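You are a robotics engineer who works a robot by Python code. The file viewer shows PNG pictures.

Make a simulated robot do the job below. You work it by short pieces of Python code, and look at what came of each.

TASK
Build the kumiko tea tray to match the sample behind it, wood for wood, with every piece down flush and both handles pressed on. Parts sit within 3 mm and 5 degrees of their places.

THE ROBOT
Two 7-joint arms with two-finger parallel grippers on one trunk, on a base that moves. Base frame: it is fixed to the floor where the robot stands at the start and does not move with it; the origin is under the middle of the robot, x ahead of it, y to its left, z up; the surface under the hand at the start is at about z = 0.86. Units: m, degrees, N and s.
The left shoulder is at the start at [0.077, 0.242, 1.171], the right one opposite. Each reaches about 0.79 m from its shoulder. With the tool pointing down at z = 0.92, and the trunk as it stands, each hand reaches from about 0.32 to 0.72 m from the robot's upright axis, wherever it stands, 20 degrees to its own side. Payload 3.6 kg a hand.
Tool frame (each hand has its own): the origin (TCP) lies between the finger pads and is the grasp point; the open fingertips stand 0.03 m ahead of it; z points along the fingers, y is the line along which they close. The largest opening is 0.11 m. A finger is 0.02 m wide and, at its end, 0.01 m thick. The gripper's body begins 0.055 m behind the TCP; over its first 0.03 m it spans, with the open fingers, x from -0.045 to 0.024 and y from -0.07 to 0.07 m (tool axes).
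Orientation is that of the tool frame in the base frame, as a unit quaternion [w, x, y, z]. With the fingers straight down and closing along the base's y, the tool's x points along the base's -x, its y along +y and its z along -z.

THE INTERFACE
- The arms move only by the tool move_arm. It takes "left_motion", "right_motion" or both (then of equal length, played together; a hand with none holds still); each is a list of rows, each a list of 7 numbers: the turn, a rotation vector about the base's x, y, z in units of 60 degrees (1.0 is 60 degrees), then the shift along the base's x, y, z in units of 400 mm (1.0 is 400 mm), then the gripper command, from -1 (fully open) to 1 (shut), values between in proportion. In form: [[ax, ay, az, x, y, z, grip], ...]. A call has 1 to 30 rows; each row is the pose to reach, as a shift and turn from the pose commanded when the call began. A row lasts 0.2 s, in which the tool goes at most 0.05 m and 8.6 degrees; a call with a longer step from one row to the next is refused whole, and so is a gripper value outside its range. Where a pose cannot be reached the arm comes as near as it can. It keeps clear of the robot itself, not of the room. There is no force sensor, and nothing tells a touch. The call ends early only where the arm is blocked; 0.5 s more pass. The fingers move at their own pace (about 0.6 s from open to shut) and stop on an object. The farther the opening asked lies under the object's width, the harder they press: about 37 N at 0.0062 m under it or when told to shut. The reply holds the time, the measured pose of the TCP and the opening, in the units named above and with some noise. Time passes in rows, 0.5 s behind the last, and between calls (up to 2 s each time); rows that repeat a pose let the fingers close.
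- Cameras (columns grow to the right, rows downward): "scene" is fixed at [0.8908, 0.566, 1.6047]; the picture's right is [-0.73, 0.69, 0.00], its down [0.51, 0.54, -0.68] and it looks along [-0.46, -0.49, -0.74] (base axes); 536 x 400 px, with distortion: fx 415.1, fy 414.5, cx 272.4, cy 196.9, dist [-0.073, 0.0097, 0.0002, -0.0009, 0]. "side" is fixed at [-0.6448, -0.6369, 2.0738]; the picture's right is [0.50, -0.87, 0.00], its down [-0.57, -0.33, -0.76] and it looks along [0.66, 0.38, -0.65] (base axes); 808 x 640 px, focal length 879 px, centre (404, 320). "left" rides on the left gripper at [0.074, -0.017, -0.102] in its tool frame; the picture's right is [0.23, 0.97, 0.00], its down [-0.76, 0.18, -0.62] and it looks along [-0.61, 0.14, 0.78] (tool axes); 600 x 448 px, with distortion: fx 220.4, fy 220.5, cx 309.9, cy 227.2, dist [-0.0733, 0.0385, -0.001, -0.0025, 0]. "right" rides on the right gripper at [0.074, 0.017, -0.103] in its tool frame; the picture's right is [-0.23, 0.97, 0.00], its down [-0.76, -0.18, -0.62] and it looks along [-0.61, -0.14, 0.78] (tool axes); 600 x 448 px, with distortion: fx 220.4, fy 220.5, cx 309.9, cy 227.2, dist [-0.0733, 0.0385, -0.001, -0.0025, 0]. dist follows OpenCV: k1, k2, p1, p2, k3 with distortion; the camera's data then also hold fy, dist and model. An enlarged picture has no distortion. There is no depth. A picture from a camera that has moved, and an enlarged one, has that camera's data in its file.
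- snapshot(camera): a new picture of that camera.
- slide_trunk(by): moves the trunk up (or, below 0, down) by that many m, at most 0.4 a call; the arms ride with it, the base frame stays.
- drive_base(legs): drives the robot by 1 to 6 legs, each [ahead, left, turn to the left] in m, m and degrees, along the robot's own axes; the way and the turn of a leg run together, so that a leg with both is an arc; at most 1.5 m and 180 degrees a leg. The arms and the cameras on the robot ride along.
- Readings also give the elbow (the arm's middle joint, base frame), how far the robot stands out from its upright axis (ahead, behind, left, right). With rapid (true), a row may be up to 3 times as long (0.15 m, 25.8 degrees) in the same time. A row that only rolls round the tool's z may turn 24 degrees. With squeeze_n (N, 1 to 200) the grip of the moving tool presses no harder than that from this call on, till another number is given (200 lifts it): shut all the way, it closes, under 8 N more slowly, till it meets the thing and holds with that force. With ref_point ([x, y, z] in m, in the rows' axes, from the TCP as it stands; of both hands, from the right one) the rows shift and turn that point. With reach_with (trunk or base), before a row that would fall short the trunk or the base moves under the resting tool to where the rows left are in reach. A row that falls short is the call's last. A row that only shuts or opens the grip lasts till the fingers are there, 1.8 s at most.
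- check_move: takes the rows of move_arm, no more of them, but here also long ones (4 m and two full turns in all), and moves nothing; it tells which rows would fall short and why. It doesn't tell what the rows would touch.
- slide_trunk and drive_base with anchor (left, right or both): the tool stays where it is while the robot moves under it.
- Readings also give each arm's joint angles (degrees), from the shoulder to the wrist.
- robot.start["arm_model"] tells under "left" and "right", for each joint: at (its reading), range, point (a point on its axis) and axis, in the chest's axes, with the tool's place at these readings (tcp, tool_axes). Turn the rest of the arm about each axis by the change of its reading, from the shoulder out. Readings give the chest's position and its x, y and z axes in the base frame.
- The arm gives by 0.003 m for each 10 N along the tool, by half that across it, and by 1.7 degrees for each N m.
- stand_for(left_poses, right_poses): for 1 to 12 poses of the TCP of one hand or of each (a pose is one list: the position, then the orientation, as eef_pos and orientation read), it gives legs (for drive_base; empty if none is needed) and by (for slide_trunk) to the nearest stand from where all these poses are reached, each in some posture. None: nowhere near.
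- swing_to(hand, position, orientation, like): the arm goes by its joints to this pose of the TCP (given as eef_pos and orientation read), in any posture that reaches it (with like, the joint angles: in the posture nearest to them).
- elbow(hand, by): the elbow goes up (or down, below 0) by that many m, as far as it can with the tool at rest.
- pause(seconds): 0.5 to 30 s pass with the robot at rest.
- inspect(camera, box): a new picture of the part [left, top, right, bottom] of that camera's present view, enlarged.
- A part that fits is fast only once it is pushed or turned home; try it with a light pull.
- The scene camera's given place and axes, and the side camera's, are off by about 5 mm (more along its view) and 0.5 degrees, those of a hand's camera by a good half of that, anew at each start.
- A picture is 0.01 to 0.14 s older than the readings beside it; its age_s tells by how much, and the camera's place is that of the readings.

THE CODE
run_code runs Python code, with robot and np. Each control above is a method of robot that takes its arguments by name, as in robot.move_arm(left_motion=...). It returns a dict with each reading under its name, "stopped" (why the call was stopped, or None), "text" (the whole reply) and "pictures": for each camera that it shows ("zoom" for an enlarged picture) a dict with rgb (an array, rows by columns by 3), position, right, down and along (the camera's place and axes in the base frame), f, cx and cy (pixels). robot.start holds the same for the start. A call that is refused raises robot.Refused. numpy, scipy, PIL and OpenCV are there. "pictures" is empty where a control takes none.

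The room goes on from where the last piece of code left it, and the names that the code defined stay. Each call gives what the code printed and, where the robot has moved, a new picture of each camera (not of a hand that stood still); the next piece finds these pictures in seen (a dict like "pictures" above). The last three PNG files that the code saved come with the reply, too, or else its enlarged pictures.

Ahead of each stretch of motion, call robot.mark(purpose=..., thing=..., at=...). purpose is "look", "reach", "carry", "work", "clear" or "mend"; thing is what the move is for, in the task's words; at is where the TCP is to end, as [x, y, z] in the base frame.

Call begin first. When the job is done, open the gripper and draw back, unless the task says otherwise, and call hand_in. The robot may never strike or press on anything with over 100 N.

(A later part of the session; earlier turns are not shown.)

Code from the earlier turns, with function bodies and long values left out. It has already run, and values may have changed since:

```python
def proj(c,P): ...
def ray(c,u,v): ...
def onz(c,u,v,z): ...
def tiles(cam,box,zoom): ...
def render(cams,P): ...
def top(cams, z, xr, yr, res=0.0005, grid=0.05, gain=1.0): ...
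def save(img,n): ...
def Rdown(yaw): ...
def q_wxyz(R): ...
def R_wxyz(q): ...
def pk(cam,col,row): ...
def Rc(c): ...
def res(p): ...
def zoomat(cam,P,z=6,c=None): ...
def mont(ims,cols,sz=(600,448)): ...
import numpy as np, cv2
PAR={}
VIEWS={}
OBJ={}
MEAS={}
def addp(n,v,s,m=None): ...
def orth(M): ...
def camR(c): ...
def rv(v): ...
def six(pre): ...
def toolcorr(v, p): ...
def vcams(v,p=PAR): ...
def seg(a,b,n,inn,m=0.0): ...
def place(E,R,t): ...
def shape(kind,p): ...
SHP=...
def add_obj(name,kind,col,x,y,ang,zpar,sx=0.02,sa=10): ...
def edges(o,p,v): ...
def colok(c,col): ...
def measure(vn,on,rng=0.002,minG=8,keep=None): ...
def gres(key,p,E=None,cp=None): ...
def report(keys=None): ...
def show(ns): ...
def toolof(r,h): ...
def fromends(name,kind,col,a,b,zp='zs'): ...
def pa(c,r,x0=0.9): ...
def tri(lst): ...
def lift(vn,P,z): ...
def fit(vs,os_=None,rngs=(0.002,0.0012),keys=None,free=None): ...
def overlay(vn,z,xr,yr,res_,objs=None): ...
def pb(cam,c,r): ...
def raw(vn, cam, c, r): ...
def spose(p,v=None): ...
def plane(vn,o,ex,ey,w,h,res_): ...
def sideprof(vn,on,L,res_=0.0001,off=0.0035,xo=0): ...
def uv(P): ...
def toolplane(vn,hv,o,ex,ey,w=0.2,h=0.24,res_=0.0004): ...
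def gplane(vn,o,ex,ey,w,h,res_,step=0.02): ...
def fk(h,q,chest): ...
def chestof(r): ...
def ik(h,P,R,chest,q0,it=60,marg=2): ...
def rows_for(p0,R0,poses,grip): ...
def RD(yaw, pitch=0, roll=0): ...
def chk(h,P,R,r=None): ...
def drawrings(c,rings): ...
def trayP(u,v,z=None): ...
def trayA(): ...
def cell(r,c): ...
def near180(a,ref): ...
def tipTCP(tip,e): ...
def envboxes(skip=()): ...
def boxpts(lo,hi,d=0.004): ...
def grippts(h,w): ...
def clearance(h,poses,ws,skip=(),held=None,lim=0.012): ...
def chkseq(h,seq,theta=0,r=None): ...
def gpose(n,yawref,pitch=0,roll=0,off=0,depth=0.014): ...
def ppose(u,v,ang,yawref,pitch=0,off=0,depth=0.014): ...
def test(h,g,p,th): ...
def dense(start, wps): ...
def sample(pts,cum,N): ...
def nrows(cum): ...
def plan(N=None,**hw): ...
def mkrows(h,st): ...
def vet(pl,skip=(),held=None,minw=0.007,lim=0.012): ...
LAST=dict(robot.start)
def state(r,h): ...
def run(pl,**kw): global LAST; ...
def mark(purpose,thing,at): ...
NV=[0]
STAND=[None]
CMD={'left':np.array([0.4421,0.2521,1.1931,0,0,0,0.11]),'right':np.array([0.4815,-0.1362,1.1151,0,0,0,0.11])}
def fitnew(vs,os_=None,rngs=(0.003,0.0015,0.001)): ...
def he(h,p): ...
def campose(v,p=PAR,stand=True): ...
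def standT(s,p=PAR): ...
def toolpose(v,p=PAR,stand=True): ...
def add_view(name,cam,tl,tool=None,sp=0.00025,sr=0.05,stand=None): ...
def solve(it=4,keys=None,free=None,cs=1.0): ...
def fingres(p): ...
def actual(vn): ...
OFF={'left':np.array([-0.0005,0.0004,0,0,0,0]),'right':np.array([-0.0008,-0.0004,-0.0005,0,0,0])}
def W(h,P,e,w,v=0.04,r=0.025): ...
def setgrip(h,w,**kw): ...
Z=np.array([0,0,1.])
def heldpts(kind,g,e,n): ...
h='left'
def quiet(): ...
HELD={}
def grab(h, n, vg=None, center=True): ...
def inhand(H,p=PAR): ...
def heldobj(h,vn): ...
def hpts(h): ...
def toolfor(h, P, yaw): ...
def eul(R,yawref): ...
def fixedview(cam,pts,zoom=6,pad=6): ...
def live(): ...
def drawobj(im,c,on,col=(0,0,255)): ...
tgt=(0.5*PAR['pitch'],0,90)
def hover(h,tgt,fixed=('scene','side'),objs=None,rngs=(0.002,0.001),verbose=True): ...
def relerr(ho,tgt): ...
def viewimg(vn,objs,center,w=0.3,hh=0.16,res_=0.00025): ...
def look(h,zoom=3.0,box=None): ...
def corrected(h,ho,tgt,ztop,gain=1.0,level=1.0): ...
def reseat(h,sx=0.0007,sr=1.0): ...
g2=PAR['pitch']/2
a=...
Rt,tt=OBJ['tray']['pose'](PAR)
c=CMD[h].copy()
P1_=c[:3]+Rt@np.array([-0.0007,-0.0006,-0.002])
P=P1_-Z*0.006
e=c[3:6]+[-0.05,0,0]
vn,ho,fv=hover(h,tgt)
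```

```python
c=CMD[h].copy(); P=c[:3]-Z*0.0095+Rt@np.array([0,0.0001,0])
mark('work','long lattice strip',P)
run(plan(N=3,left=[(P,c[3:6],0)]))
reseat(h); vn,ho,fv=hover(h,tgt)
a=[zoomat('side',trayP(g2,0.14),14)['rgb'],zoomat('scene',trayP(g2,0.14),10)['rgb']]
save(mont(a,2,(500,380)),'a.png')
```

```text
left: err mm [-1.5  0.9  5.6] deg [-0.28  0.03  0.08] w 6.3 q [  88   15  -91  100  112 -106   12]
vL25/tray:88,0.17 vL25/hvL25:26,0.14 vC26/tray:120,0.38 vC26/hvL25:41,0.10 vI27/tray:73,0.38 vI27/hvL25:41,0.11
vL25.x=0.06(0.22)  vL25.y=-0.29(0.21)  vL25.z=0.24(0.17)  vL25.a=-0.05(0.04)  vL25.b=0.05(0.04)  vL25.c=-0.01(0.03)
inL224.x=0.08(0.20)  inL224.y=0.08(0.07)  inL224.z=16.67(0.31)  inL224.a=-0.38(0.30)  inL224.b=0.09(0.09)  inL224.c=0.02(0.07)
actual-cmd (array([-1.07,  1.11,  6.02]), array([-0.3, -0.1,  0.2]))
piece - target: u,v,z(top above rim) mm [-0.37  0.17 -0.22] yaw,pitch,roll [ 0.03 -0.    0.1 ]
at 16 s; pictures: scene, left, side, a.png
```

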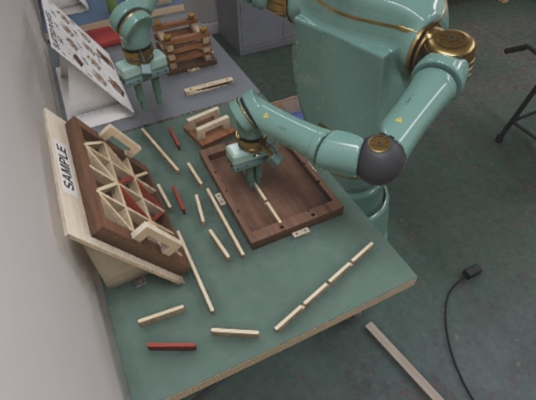

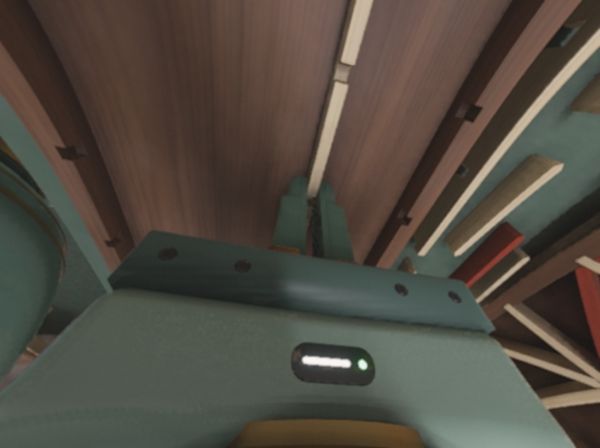

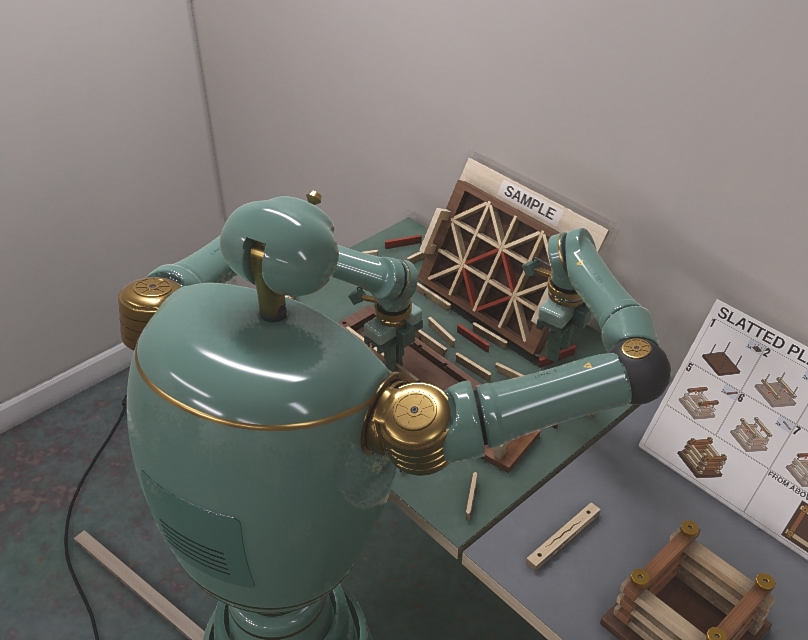

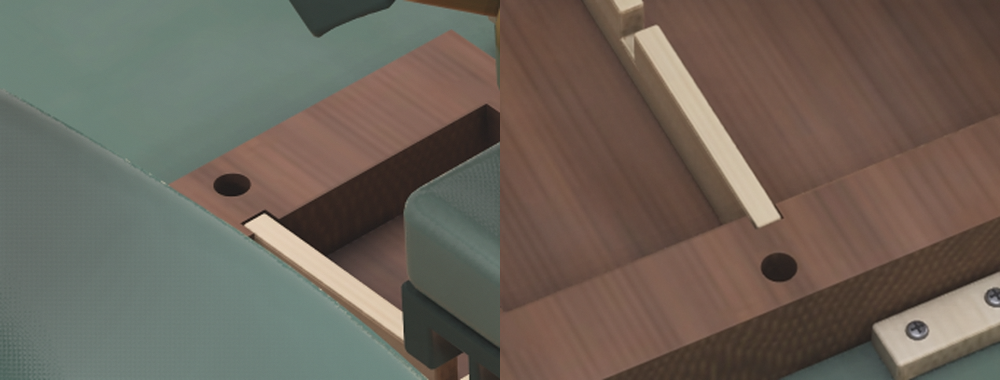

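```python
src8=r'''
EP=[0]
def newepoch():
    EP[0]+=1; n='tray%d'%EP[0]
    if any(k[1]=='tray' for k in MEAS):
        add_obj(n,'tray','brown',PAR['tray.x'],PAR['tray.y'],np.degrees(PAR['tray.c']),'zr'); OBJ[n]['old']=True
        for k in [k for k in MEAS if k[1]=='tray']: MEAS[(k[0],n)]=MEAS.pop(k)
    for k,s_ in(('x',.0004),('y',.0004),('c',np.radians(.1))): addp('tray.'+k,PAR['tray.'+k],s_)
    for o in OBJ:
        if OBJ[o].get('placed'):
            for k in [k for k in MEAS if k[1]==o]: MEAS.pop(k)
            for k,s_ in(('u',.00025),('v',.00025),('c',np.radians(.15)),('z',.0002),('b',np.radians(.1))): addp(o+'.'+k,PAR[o+'.'+k],s_)
def placed(h,tgt,d=(0,0,0),z0=0):
    H=HELD.pop(h); n='p'+H['n']
    for k,v_,s_ in(('u',tgt[0]+d[0],.0003),('v',tgt[1]+d[1],.0003),('c',np.radians(tgt[2]),np.radians(.2)),('z',z0,.0003),('b',0,np.radians(.2))): addp(n+'.'+k,v_,s_)
    def pose(p,_=None):
        Rt=rv([0,0,p['tray.c']]); return Rt@rv([0,0,p[n+'.c']])@rv([0,p[n+'.b'],0]),np.array([p['tray.x'],p['tray.y'],p['zr']])+Rt@np.array([p[n+'.u'],p[n+'.v'],p[n+'.z']])
    OBJ[n]=dict(kind=H['kind'],col=H['col'],pose=pose,par=[n+'.'+k for k in 'uvczb']+['tray.x','tray.y','tray.c','zr']+SHP[H['kind']],placed=True,tgt=tgt)
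def hover(h,tgt,fixed=('scene','side'),rngs=(0.002,0.001),verbose=True,glob=False,slip=True):
    newepoch()
    if slip: reseat(h)
    vn=look(h); ho=heldobj(h,vn); R,t=OBJ[ho]['pose'](PAR); L={'diag':0.07,'long':0.15,'cross':0.115,'handle':0.07}[HELD[h]['kind']]
    ends=[t+R[:,0]*L,t-R[:,0]*L,t+R[:,0]*L-Z*0.03,t-R[:,0]*L-Z*0.03]
    fv=[fixedview(c,ends) for c in fixed]; vs=[vn]+fv
    objs=[o for o in live() if o=='tray' or OBJ[o].get('placed')]
    ks=[(v,o) for v in vs for o in objs+[ho]]; pre=HELD[h]['pre']
    fr0=lambda n:n.startswith(vn+'.') or n.startswith(pre)
    fr=lambda n:fr0(n) or n.split('.')[0] in objs
    for i,rg in enumerate(rngs):
        for v in vs:
            for o in objs+[ho]: measure(v,o,rg)
        solve(3,keys=ks,free=fr if i else fr0)
    if glob: solve(2)
    if verbose:
        print(' '.join('%s:%d,%.2f'%(v,sum(len(MEAS[k]['idx']) for k in MEAS if k[0]==v and k[1]!=ho),np.median(np.abs(np.concatenate([[0]]+[gres(k,PAR) for k in MEAS if k[0]==v and k[1]!=ho])))) for v in vs),'| held',' '.join('%d,%.2f'%(len(MEAS[k]['idx']),np.median(np.abs(gres(k,PAR)))) for k in MEAS if k[1]==ho))
        print('inhand',np.round([PAR[k]*(1000 if i<3 else 57.3) for i,k in enumerate(six(pre))],2),'actual-cmd',*actual(vn))
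    relerr(ho,tgt)
    for v in list(VIEWS.values())[:-12]:
        if v['name'] not in('S0','D0'): v['tiles']=[]
    return vn,ho,fv
def safe(pl,skip=(),held=None,minc=0.002,ok=()):
    for h,st in pl.items():
        f=np.vstack([CMD[h],st]); f=np.vstack([f[:1]]+[f[i]+(f[i+1]-f[i])*np.array([[.5],[1]]) for i in range(len(f)-1)])
        txt=clearance(h,[(s[:3]+OFF[h][:3],RD(*s[3:6])) for s in f],np.maximum(f[:,6],0.007),skip,hpts(h) if h in HELD else None,0.008)
        print(h,len(st),'rows:',txt)
        for it in txt.split('; '):
            if it!='clear':
                nm,rest=it.split(' '); d,i=rest.split('@')
                if float(d)<minc*1000 and int(i)>0 and not any(o in nm for o in ok): raise RuntimeError('too close: '+it)
    t=robot.check_move(**{h+'_motion':mkrows(h,st[:30] if len(st)<=30 else st[np.linspace(0,len(st)-1,30).astype(int)]) for h,st in pl.items()})['text']
    if 'every row is in reach' not in t: raise RuntimeError(t)
    return pl
def release(h,w=0.018,un=0.003):
    c=CMD[h].copy(); c[2]+=un; a=c.copy(); c[6]=w
    return run({h:np.array([a,c])})
'''
open('held3.py','w').write(src8); exec(src8)
def reseat(h,sx=0.0005,sr=0.7):
    H=HELD[h]; NV[0]+=1; pre='in'+H['n']+'_'+str(NV[0])+'.'
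    for k,o,s_ in zip(six(pre),six(H['pre']),[sx,.00015,sx,np.radians(.1),np.radians(sr),np.radians(.12)]): addp(k,0 if k.endswith('.a') else PAR[o],s_)
    HELD[h]=dict(H,pre=pre)
for k in [k for k in MEAS if k[0] in(vn,*fv)]: MEAS.pop(k)
placed(h,tgt)
mark('clear','long lattice strip',CMD[h][:3]+Z*0.05); release(h)
OFF['left']=np.array([-0.0008,0.0003,0.001,0,0,0])
g,e=gpose('L1',0); c=CMD[h]
pl=plan(left=[(c[:3]+Z*0.05,c[3:6],0.018,0.025,0.025),W(h,g+Z*0.055,e,0.03,0.045,0.025),W(h,g,e,0.03,0.018)])
safe(pl,skip=['L1','pL2'])
mark('reach','second long lattice strip',g); run(pl); r=setgrip(h,0)
assert 0.004<r['left_width']<0.009
vg=look(h); newepoch(); fitnew([vg],[o for o in live() if o!='L1']); print(actual(vg)); grab(h,'L1',vg); quiet()
```

```text
left: err mm [-0.6 -0.9  2.3] deg [-0.28  0.03  0.08] w 18.0 q [  88   15  -91  100  112 -106   12]
left 19 rows: finger-floor 4.3@0; finger-table 5.5@38
left: err mm [-0.9 -0.3  0.2] deg [ 0.11 -0.   -0.21] w 30.5 q [  95   55 -100   95  114  -92   67]
left: err mm [-0.4 -0.6  0.5] deg [ 0.11 -0.   -0.21] w 6.4 q [  95   55 -100   94  114  -92   67]
(array([-0.51, -0.02, -0.39]), array([ 0.01,  0.02, -0.15]))
in hand [ 0.3  0.3 14.6]
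at 21 s; pictures: scene, left, side, q.png
```

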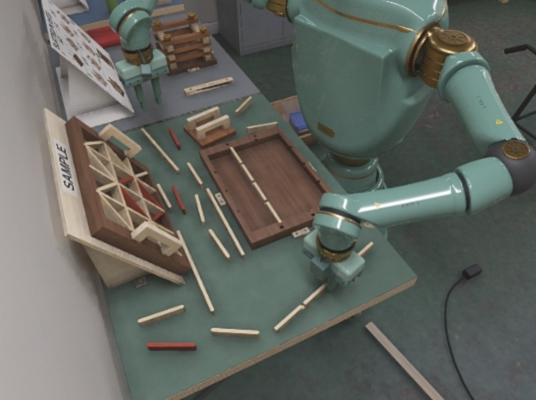

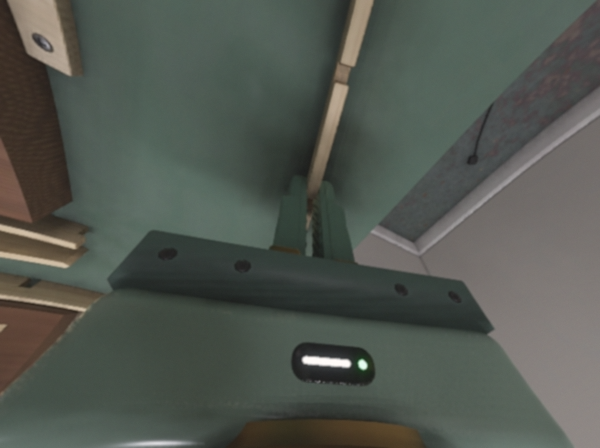

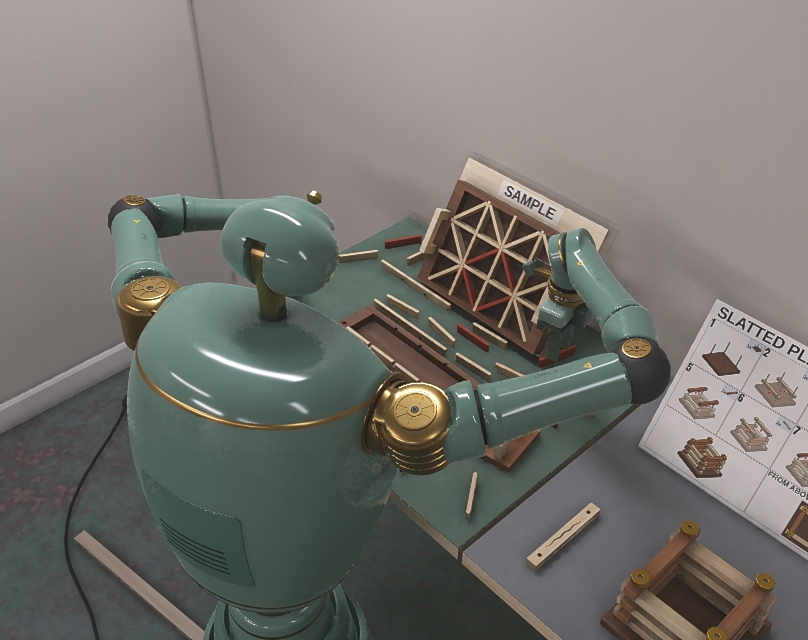

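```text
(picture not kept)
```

```python
HS=0.019
def carry(h,tgt,yawref,thing,hov=0.003,lift_=0.055,via=(),hh=None,ok=(),glob=False,dry=False):
    hh=HS if hh is None else hh
    yaw=near180(trayA()+tgt[2],yawref); P,e=toolfor(h,trayP(tgt[0],tgt[1])+Z*(hh+hov),yaw); c=CMD[h]
    wps=[(c[:3]+Z*lift_,c[3:6],0,0.025,0.03)]+list(via)+[W(h,P+Z*0.025,e,0,0.04,0.015),W(h,P,e,0,0.007)]
    pl=safe(plan(**{h:wps}),ok=ok,minc=0.0015)
    if dry: return pl
    mark('carry',thing,P); run(pl); return hover(h,tgt,glob=glob)
tgt=(-0.5*PAR['pitch'],0,90); OFF['left']=np.array([-0.0018,0.0,0.0012,0.2,0,0])
vn,ho,fv=carry(h,tgt,-107,'second long lattice strip',ok=['held-table']); quiet()
```

```text
left 20 rows: held-table 1.6@0; held-rimv1 3.0@40; held-rimv-1 3.0@40; finger-table 5.2@0
left: err mm [-0.8  0.6  0.8] deg [-0.09 -0.07  0.41] w 6.4 q [  91   20  -94  118  114 -106   25]
vL30:141,0.13 vC31:168,0.13 vI32:80,0.13 | held 26,0.10 41,0.12 3,1.58
inhand [-0.21  0.06 14.39 -0.   -0.1   0.03] actual-cmd [-0.84  0.04  0.63] [-0.15  0.07  0.34]
piece - target: u,v,z(top above rim) mm [ 1.2  -0.28 21.65] yaw,pitch,roll [ 0.19 -0.27 -0.02]
at 26 s; pictures: scene, left, side, q.png
```

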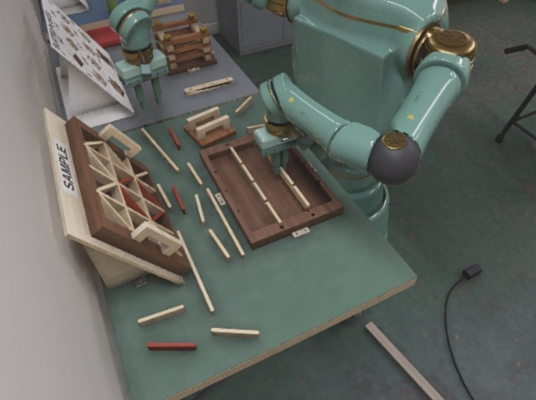

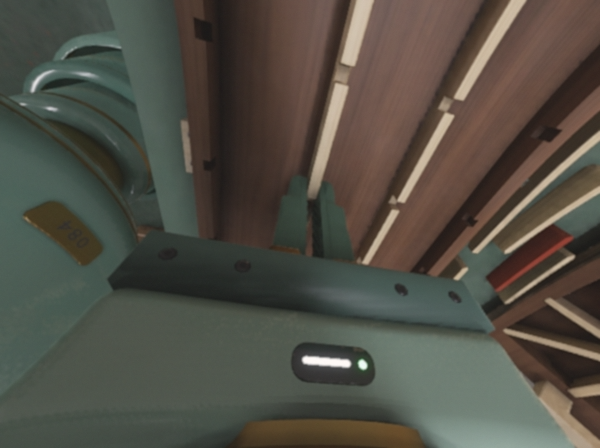

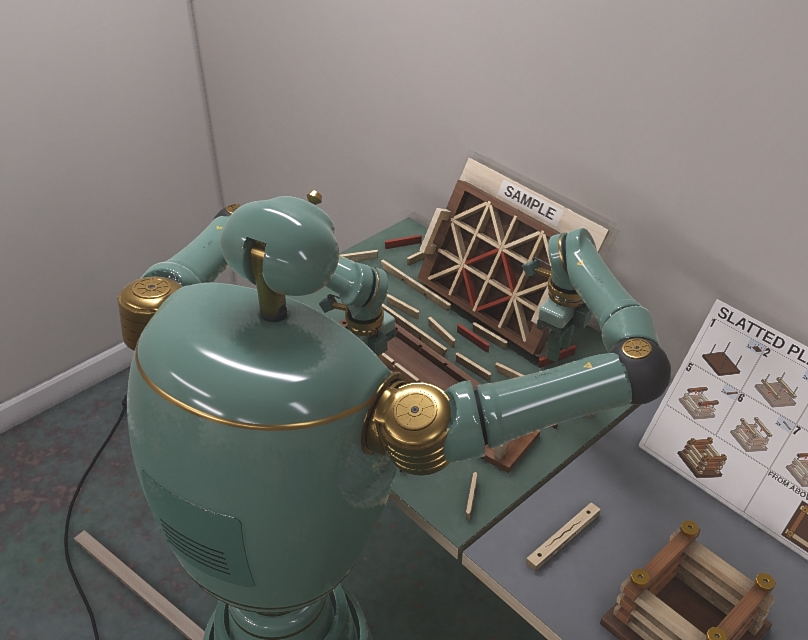

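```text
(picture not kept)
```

```python
def step(h,ztop,thing,gain=1.0,level=0.8,extra=(0,0),purpose='carry',dz1=0.0005,per=0.002,fixed=('scene','side')):
    global vn,ho,fv
    P,e=corrected(h,ho,tgt,ztop,gain,level); Rt,_=OBJ['tray']['pose'](PAR); P=P+Rt@np.array([extra[0],extra[1],0])/1000
    z0=CMD[h][2]-dz1 if P[2]<CMD[h][2]-dz1 else P[2]; n=int(np.ceil((z0-P[2])/per-1e-6))
    st=[[P[0],P[1],z,*e,0] for z in np.linspace(z0,P[2],n+1)]
    mark(purpose,thing,P); run({h:np.array(st)}); vn,ho,fv=hover(h,tgt,fixed=fixed)
step(h,HS-0.002,'second long lattice strip'); quiet()
```

```text
left: err mm [-0.4  0.   1.3] deg [-0.06 -0.1  -0.14] w 6.4 q [  91   20  -94  118  114 -106   25]
vL34:134,0.19 vC35:171,0.17 vI36:81,0.19 | held 26,0.09 42,0.09
inhand [-2.200e-01  7.000e-02  1.449e+01 -0.000e+00 -1.000e-02  5.000e-02] actual-cmd [-1.25  0.25  1.09] [-0.03 -0.05 -0.03]
piece - target: u,v,z(top above rim) mm [-0.41  0.27 17.35] yaw,pitch,roll [-0.35  0.19  0.07]
at 27 s; pictures: scene, left, side, q.png
```

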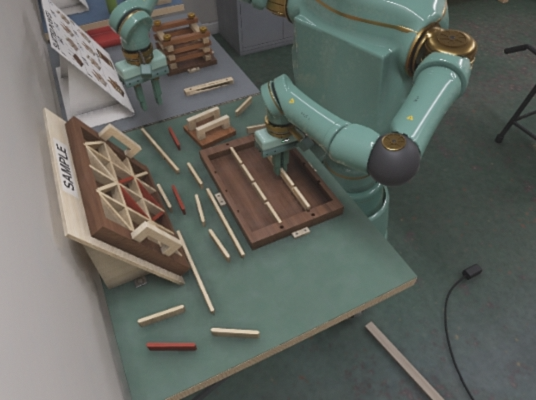

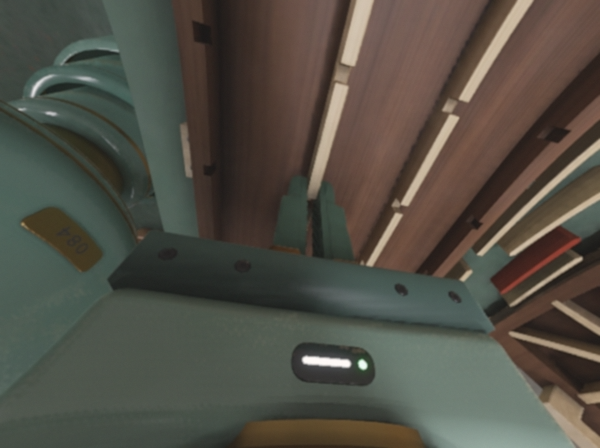

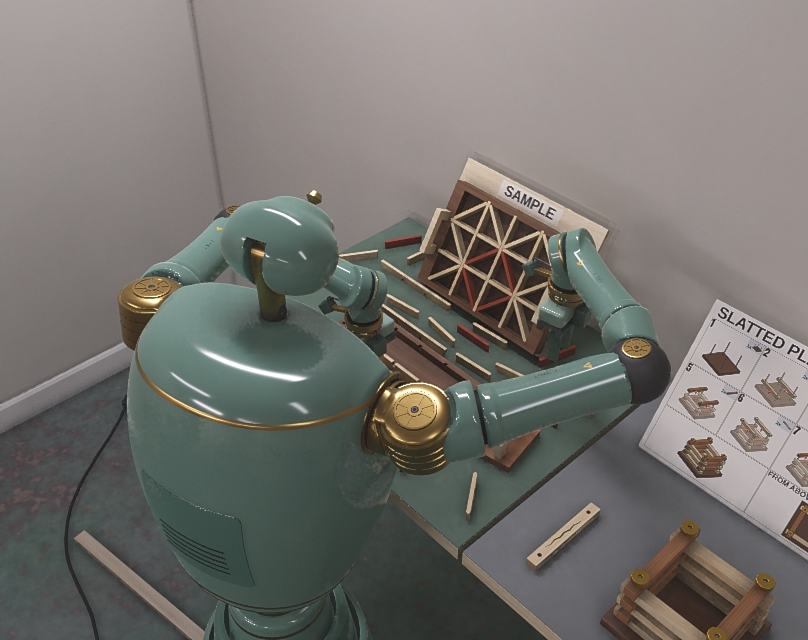

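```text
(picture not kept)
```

```python
np.set_printoptions(suppress=True,linewidth=160)
step(h,0.007,'second long lattice strip',gain=0.8,level=0.5,dz1=0.002,per=0.003); quiet()
```

```text
left: err mm [-0.8 -0.7  1.4] deg [ 0.59 -0.17  0.15] w 6.4 q [  90   20  -95  117  112 -106   25]
vL38:50,0.47 vC39:169,0.12 vI40:73,0.17 | held 26,0.12 42,0.10 5,0.63
inhand [-0.3   0.05 15.01 -0.    0.43 -0.04] actual-cmd [-2.07 -0.46  1.05] [ 0.63 -0.32  0.14]
piece - target: u,v,z(top above rim) mm [-0.6  -0.89  6.45] yaw,pitch,roll [0.03 1.25 0.1 ]
at 28 s; pictures: scene, left, side, q.png
```

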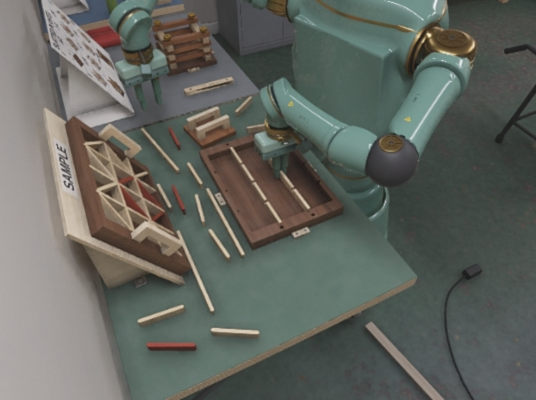

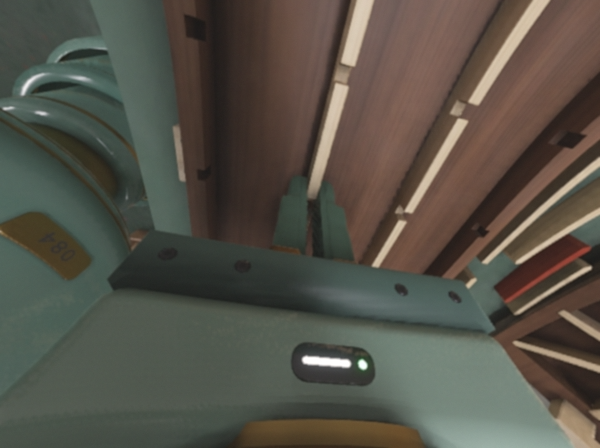

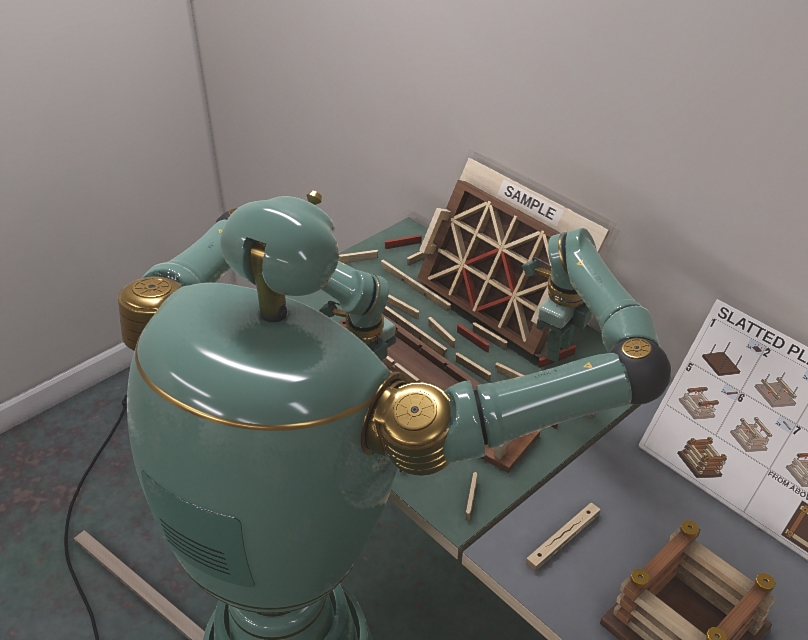

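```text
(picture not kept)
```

```python
def dropviews(vs):
    for k in [k for k in MEAS if k[0] in vs]: MEAS.pop(k)
dropviews([vn]+fv)
vn,ho,fv=hover(h,tgt,rngs=(0.004,0.002,0.001))
show(six(vn+'.')); show(['tray.x','tray.y','tray.c'])
a=[zoomat('scene',trayP(-g2,0.14),10)['rgb'],zoomat('scene',trayP(-g2,-0.14),10)['rgb']]
save(np.vstack([mont(a,2,(600,380)),viewimg(vn,[ho,'tray','pL2'],trayP(0,0),0.36,0.26,0.0003)]),'a.png')
```

```text
vL42:124,0.21 vC43:169,0.12 vI44:67,0.15 | held 26,0.17 42,0.10 7,1.39
inhand [-0.28  0.03 15.14  0.    0.43 -0.07] actual-cmd [-1.59 -0.28  1.83] [ 0.58 -0.34  0.22]
piece - target: u,v,z(top above rim) mm [-0.23 -0.54  7.1 ] yaw,pitch,roll [0.09 1.21 0.13]
vL42.x=2.15(0.15)  vL42.y=0.77(0.13)  vL42.z=0.84(0.10)  vL42.a=-0.05(0.04)  vL42.b=-0.03(0.04)  vL42.c=0.09(0.03)
tray.x=399.13(0.05)  tray.y=22.65(0.06)  tray.c=-17.18(0.03)
at 28 s; pictures: a.png
```

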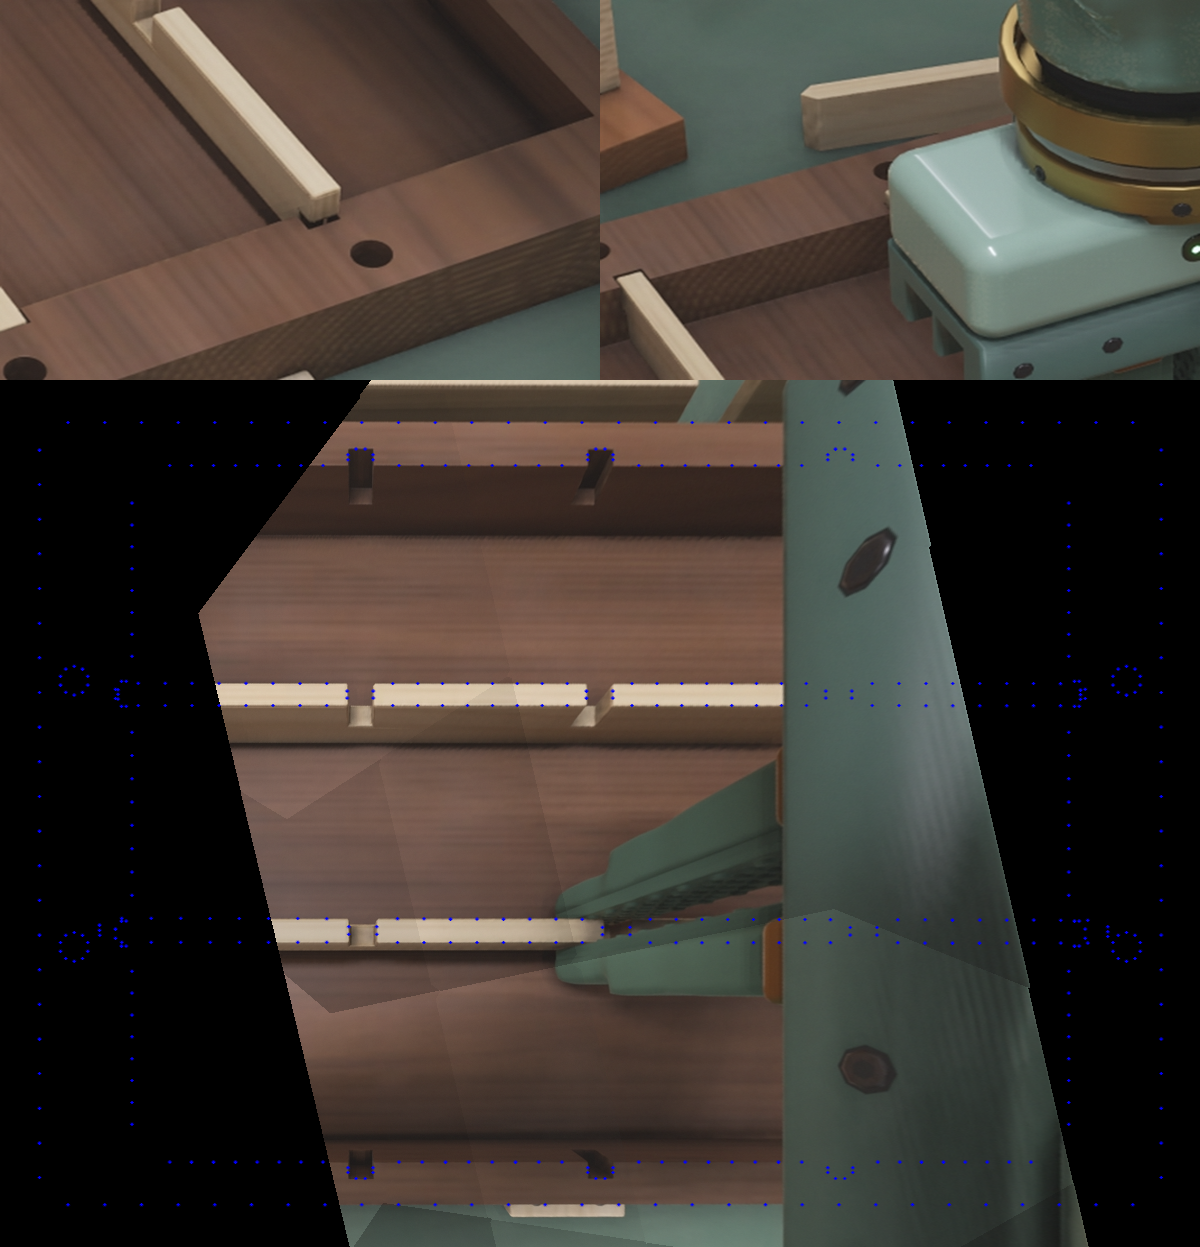

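```python
def look(h,zoom=3.0,box=None):
    NV[0]+=1; n='v'+h[0].upper()+str(NV[0])
    v=add_view(n,h,tiles(h,box or [0,0,600,300],zoom),toolof(LAST,h),sp=0.0009,sr=0.07,stand=STAND[0])
    P,R=toolpose(v,PAR,False)
    for k,d in zip('xyz',0.7*(v['tool'][0]-P)): PAR[n+'.'+k]=d
    return n
hover.__defaults__=(('scene','side'),(0.003,0.0015,0.001),True,False,True)
Rt,tt=OBJ['tray']['pose'](PAR); c=CMD[h].copy()
P1_=c[:3]+Rt@np.array([0.00045,0.0003,0.0015]); e=c[3:6]+[-0.25,0,0]; P=P1_-Z*0.003
mark('carry','second long lattice strip',P)
run({h:np.array([[*P1_,*e,0],[*(P1_-Z*0.001),*e,0],[*P,*e,0]])}); vn,ho,fv=hover(h,tgt); quiet()
```

```text
left: err mm [-2.2  0.2  0.8] deg [ 0.34 -0.22  0.24] w 6.4 q [  90   20  -95  117  112 -106   24]
vL46:120,0.22 vC47:174,0.13 vI48:68,0.18 | held 26,0.17 42,0.11 7,0.34
inhand [-0.44 -0.   14.71 -0.    1.11  0.08] actual-cmd [-1.98  0.05  1.58] [ 0.37 -0.07  0.34]
piece - target: u,v,z(top above rim) mm [-0.37 -0.14  5.78] yaw,pitch,roll [ 0.09  1.61 -0.06]
at 29 s; pictures: scene, side, q.png
```

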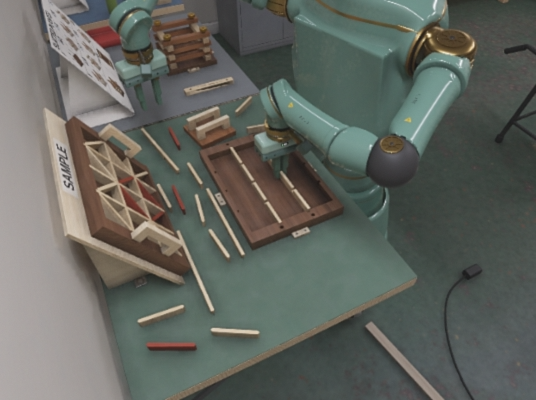

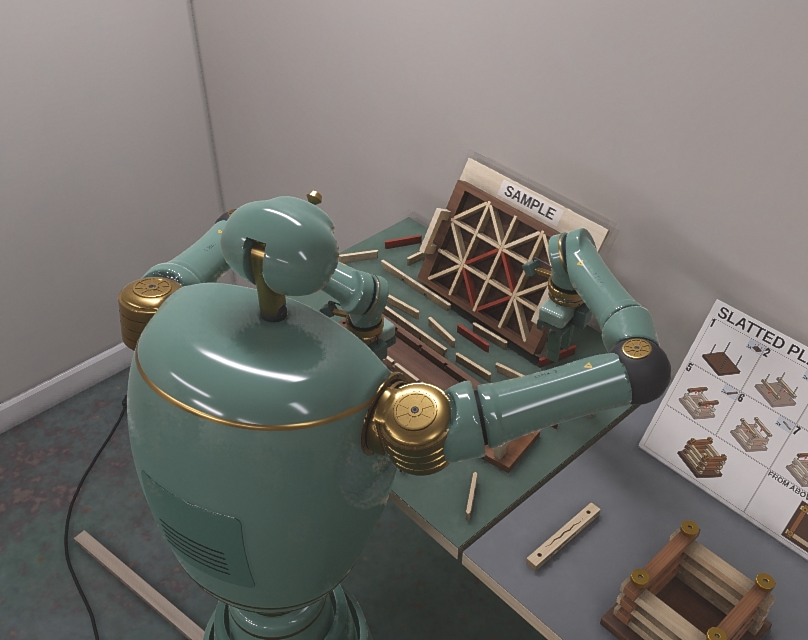

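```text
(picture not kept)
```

```python
c=CMD[h].copy()
P=c[:3]+Rt@np.array([0.0007,0.0,0.002]); e=c[3:6]+[-0.15,0,0]
mark('mend','second long lattice strip',P)
run({h:np.array([[*P,*e,0]])}); vn,ho,fv=hover(h,tgt); quiet()
```

```text
left: err mm [-2.   1.2  0.3] deg [-0.1   0.18  0.39] w 6.4 q [  89   20  -94  117  112 -106   24]
vL50:119,0.16 vC51:175,0.14 vI52:70,0.18 | held 26,0.15 42,0.12 6,0.51
inhand [-0.4   0.04 14.71 -0.    1.47  0.11] actual-cmd [-1.9   0.68 -0.17] [-0.06  0.15  0.38]
piece - target: u,v,z(top above rim) mm [0.3  0.26 6.03] yaw,pitch,roll [-0.01  1.49 -0.15]
at 29 s; pictures: scene, side, q.png
```

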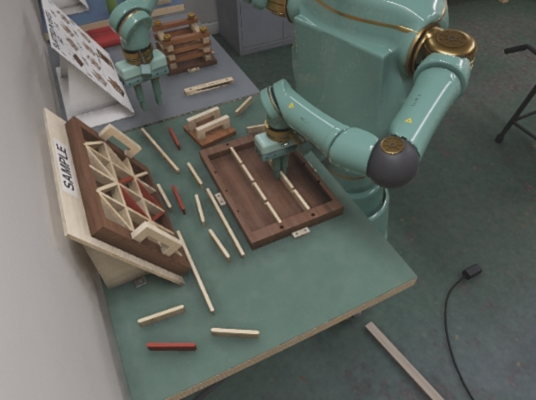

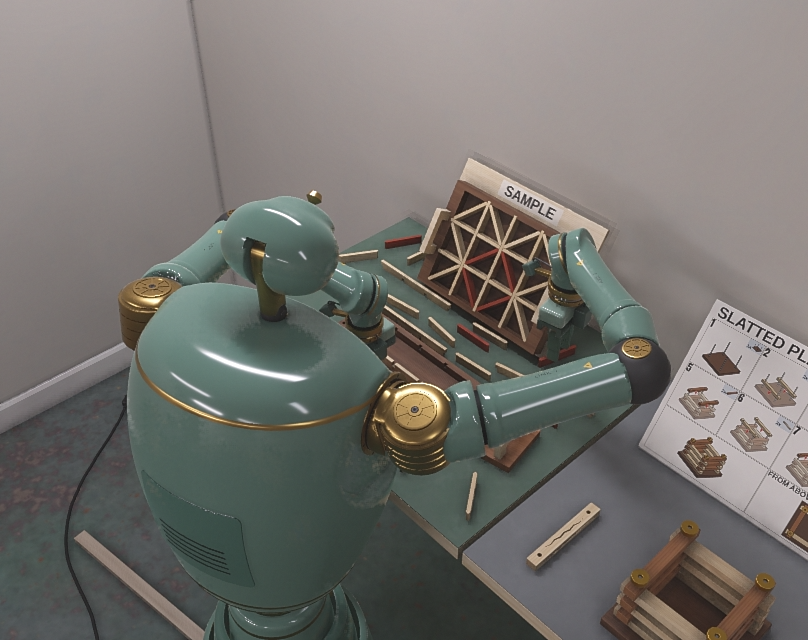

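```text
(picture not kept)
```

```python
c=CMD[h].copy(); P,e=corrected(h,ho,tgt,0.002,0,1.0); P=P+Rt@np.array([-0.00015,-0.0006,0])
print(P-c[:3],e-c[3:6])
st=[[P[0],P[1],c[2]+(P[2]-c[2])*s,*(c[3:6]+(e-c[3:6])*s),0] for s in(0.1,0.4,0.7,1)]
mark('carry','second long lattice strip',P); run({h:np.array(st)}); vn,ho,fv=hover(h,tgt); quiet()
```

```text
[-0.00019189  0.00010182 -0.00404428] [0.00157766 1.48451688 0.15878153]
left: err mm [-1.5  1.   1.7] deg [-0.07  0.11  0.23] w 6.4 q [  88   21  -94  117  111 -105   22]
vL54:118,0.19 vC55:181,0.12 vI56:71,0.19 | held 27,0.09 43,0.15 5,0.43
inhand [-0.51  0.07 14.5   0.    2.14  0.26] actual-cmd [-1.44  0.78  1.2 ] [0.16 0.09 0.19]
piece - target: u,v,z(top above rim) mm [0.38 0.14 3.58] yaw,pitch,roll [0.  0.9 0. ]
at 30 s; pictures: scene, left, side, q.png
```

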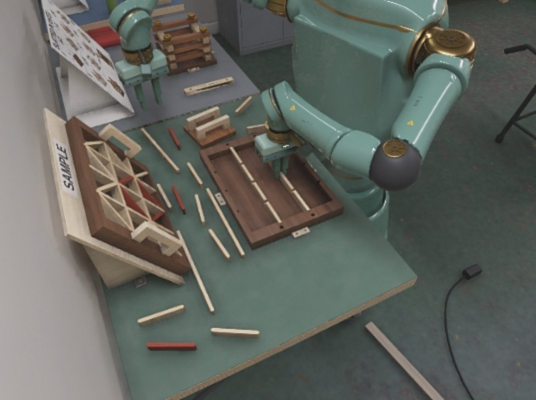

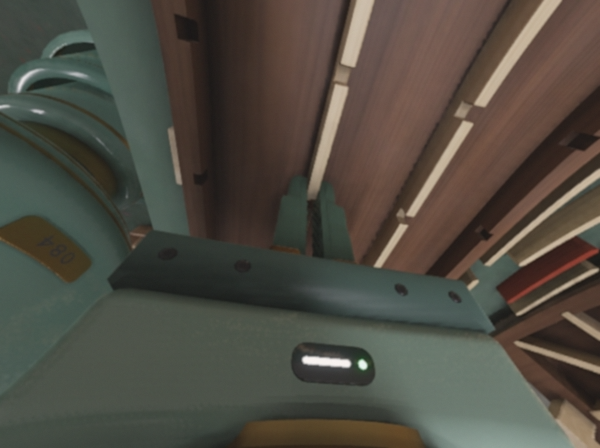

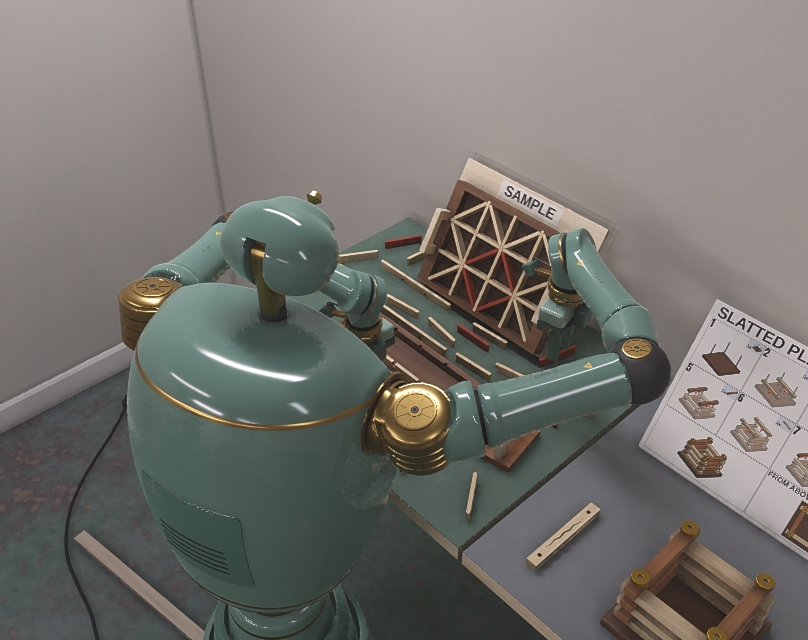

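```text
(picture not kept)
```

```python
c=CMD[h].copy(); P=c[:3]-Z*0.008+Rt@np.array([-0.0004,-0.0002,0])
mark('work','second long lattice strip',P)
run(plan(N=3,left=[(P,c[3:6]+[0.15,0,0],0)])); vn,ho,fv=hover(h,tgt); quiet()
```

```text
left: err mm [-0.7  1.2  5. ] deg [-0.33  0.06  0.08] w 6.4 q [  87   21  -94  117  110 -104   22]
vL58:114,0.16 vC59:189,0.13 vI60:70,0.17 | held 26,0.08 42,0.11 6,1.28
inhand [-0.5   0.14 14.36 -0.    1.66  0.25] actual-cmd [-1.11  0.44  5.44] [-0.31  0.08  0.14]
piece - target: u,v,z(top above rim) mm [ 0.38 -0.3  -0.04] yaw,pitch,roll [ 0.07 -0.03  0.15]
at 31 s; pictures: scene, left, side, q.png
```

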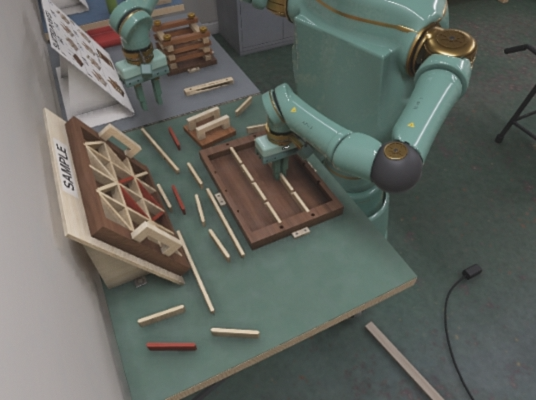

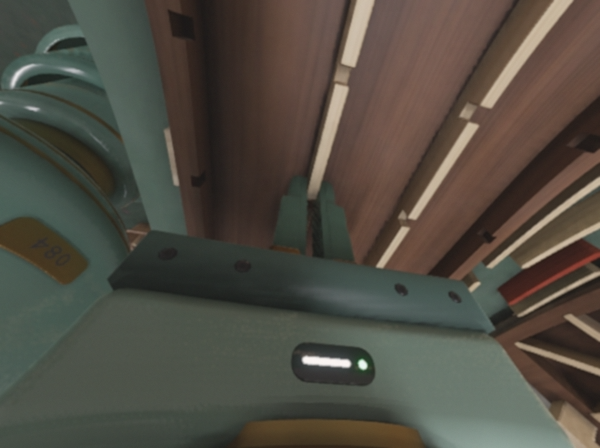

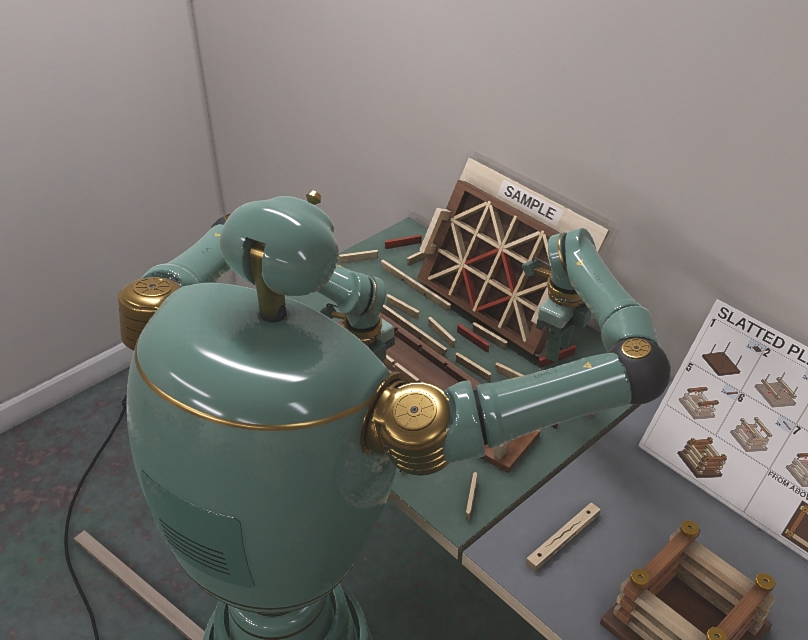

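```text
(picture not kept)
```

```python
show(['pL2.u','pL2.v','pL2.c','pL2.z'])
c=CMD[h].copy(); P=c[:3]+Z*0.0045+Rt@np.array([-0.0012,0.0003,0])
mark('work','second long lattice strip',P)
run(plan(N=2,left=[(P,c[3:6],0)])); vn,ho,fv=hover(h,tgt); show(['pL2.u','pL2.v','pL2.c','pL2.z','pitch']); quiet()
```

```text
pL2.u=35.94(0.06)  pL2.v=0.13(0.09)  pL2.c=90.00(0.05)  pL2.z=-0.16(0.07)
left: err mm [0.1 1.1 0.6] deg [-0.33  0.06  0.08] w 6.4 q [  88   22  -94  118  110 -104   22]
vL62:114,0.14 vC63:188,0.11 vI64:69,0.14 | held 26,0.07 44,0.09 3,0.95
inhand [-0.53  0.15 14.47 -0.    1.71  0.21] actual-cmd [-0.27  0.29  1.01] [-0.35  0.04  0.11]
piece - target: u,v,z(top above rim) mm [ 0.03 -0.05 -0.07] yaw,pitch,roll [ 0.03 -0.    0.2 ]
pL2.u=35.95(0.06)  pL2.v=0.13(0.09)  pL2.c=89.99(0.05)  pL2.z=-0.18(0.07)  pitch=71.93(0.06)
at 32 s; pictures: scene, side, q.png
```

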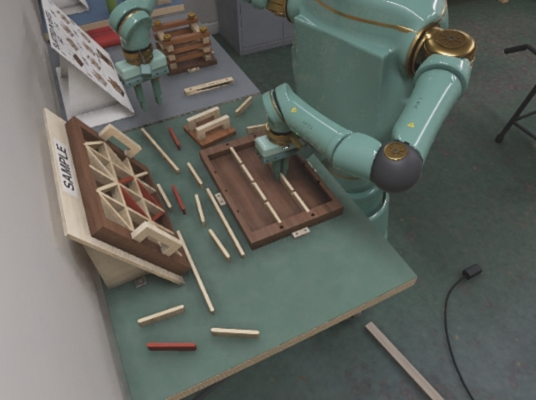

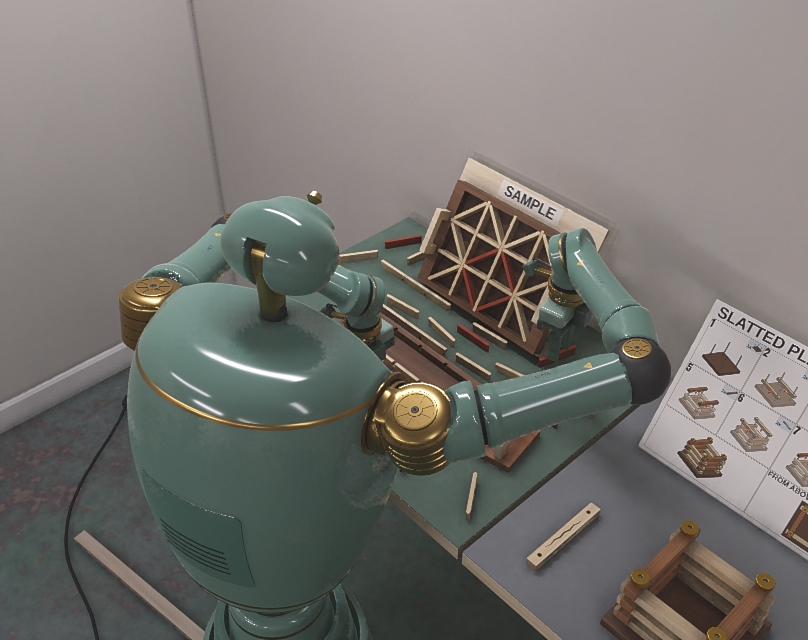

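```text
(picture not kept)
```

```python
def pick(h,n,yawref,thing,w=0.022,off=0,pitch=0,roll=0,up0=0.05,up1=0.05,via=(),depth=0.0135,ok=(),other=None,skip=(),wmin=0.004,wmax=0.009,dry=False):
    g,e=gpose(n,yawref,pitch,roll,off,depth); c=CMD[h]; ap=-RD(*e)[:,2] if roll else Z
    wps=([(c[:3]+Z*up0,c[3:6],c[6],0.025,0.025)] if up0 else [])+list(via)+[W(h,g+ap*up1,e,w,0.045,0.022),W(h,g,e,w,0.014)]
    hw={h:wps}; hw.update(other or {})
    pl=safe(plan(**hw),skip=[n]+list(skip),ok=ok)
    if dry: return pl
    mark('reach',thing,g); run(pl); r=setgrip(h,0)
    assert wmin<r[h+'_width']<wmax
    vg=look(h); newepoch(); fitnew([vg],[o for o in live() if o!=n],rngs=(0.004,0.002,0.001)); print('grasp actual-cmd',*actual(vg)); grab(h,n,vg); return vg
placed(h,tgt); mark('clear','second long lattice strip',CMD[h][:3]+Z*0.05); setgrip(h,0.018)
OFF['left']=np.array([-0.001,0.0003,0.0008,0,0,0])
pick(h,'CA',-107,'cross strip',w=0.02,skip=['pL1']); quiet()
```

```text
left: err mm [-1.3  1.1  1.2] deg [-0.35 -0.09  0.33] w 18.3 q [  87   22  -94  118  109 -104   22]
left 11 rows: finger-floor 3.9@0; finger-table 5.5@22; finger-rimu1 5.7@18
left: err mm [-0.6  0.7  1. ] deg [-0.09 -0.07  0.02] w 19.4 q [  86   12  -85   71  111 -106  -15]
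left: err mm [-0.8  1.2  1.3] deg [-0.09 -0.07  0.02] w 5.9 q [  86   12  -85   71  111 -106  -15]
grasp actual-cmd [-1.96  1.34  0.84] [-0.14 -0.02  0.05]
in hand [-0.7  1.2 16.5]
at 36 s; pictures: scene, left, side, q.png
```

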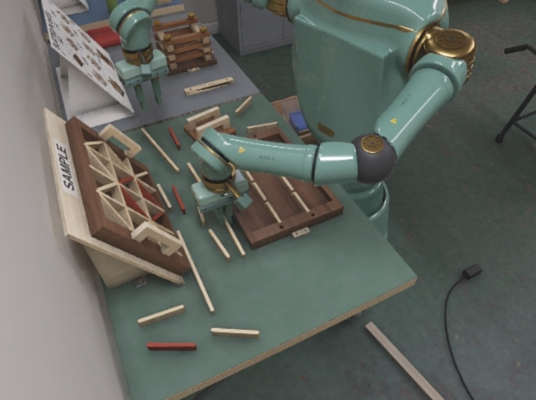

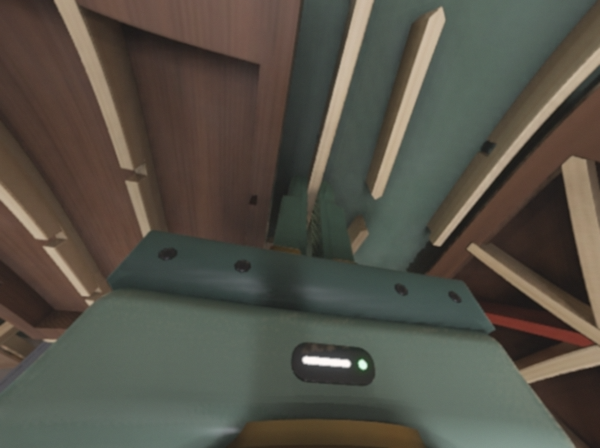

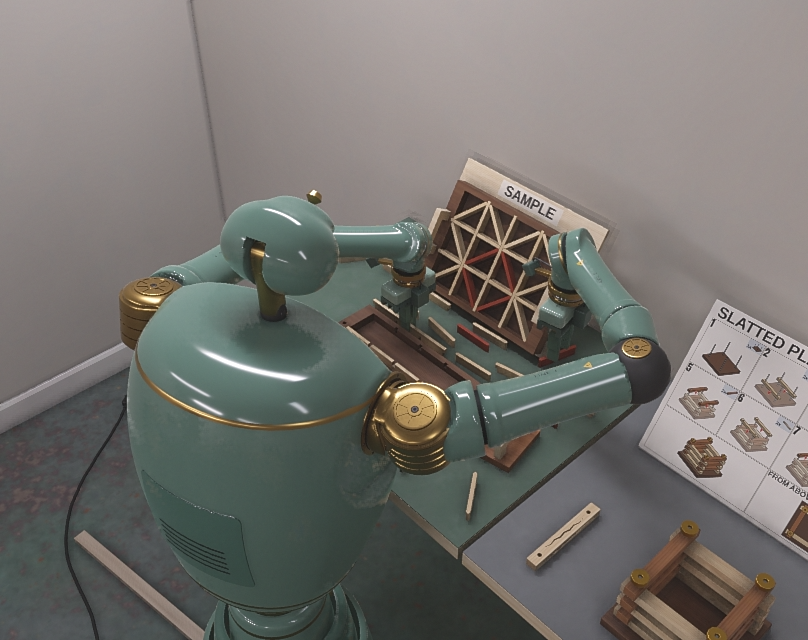

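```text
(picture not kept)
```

```python
tgt=(0,PAR['pitch'],0); OFF['left']=np.array([-0.0012,0.0003,0.0008,-0.2,0,0])
vn,ho,fv=carry(h,tgt,-17,'cross strip',ok=['held-table','finger-rimu1'])
save(np.hstack([viewimg(v,[ho],trayP(0,tgt[1],0.909),0.09,0.26,0.0004) for v in [vn]+fv]),'a.png')
```

```text
left 17 rows: held-table -0.0@0; held-pL1 3.0@34; held-rimu1 3.0@34; held-rimu-1 3.0@34; held-pL2 3.2@34; finger-table 5.5@0
left: err mm [-1.4 -0.3  0.9] deg [ 0.    0.   -0.03] w 5.9 q [ 102   29 -104  114  115  -93   95]
vL67:231,0.11 vC68:182,0.13 vI69:69,0.13 | held 22,0.29 52,0.16 25,0.23
inhand [-0.37  0.15 16.13 -0.01  0.05 -0.04] actual-cmd [-2.35  0.42  0.4 ] [ 0.05  0.01 -0.05]
piece - target: u,v,z(top above rim) mm [-1.45  0.04 22.01] yaw,pitch,roll [0.06 0.08 0.03]
at 40 s; pictures: scene, left, side, a.png
```

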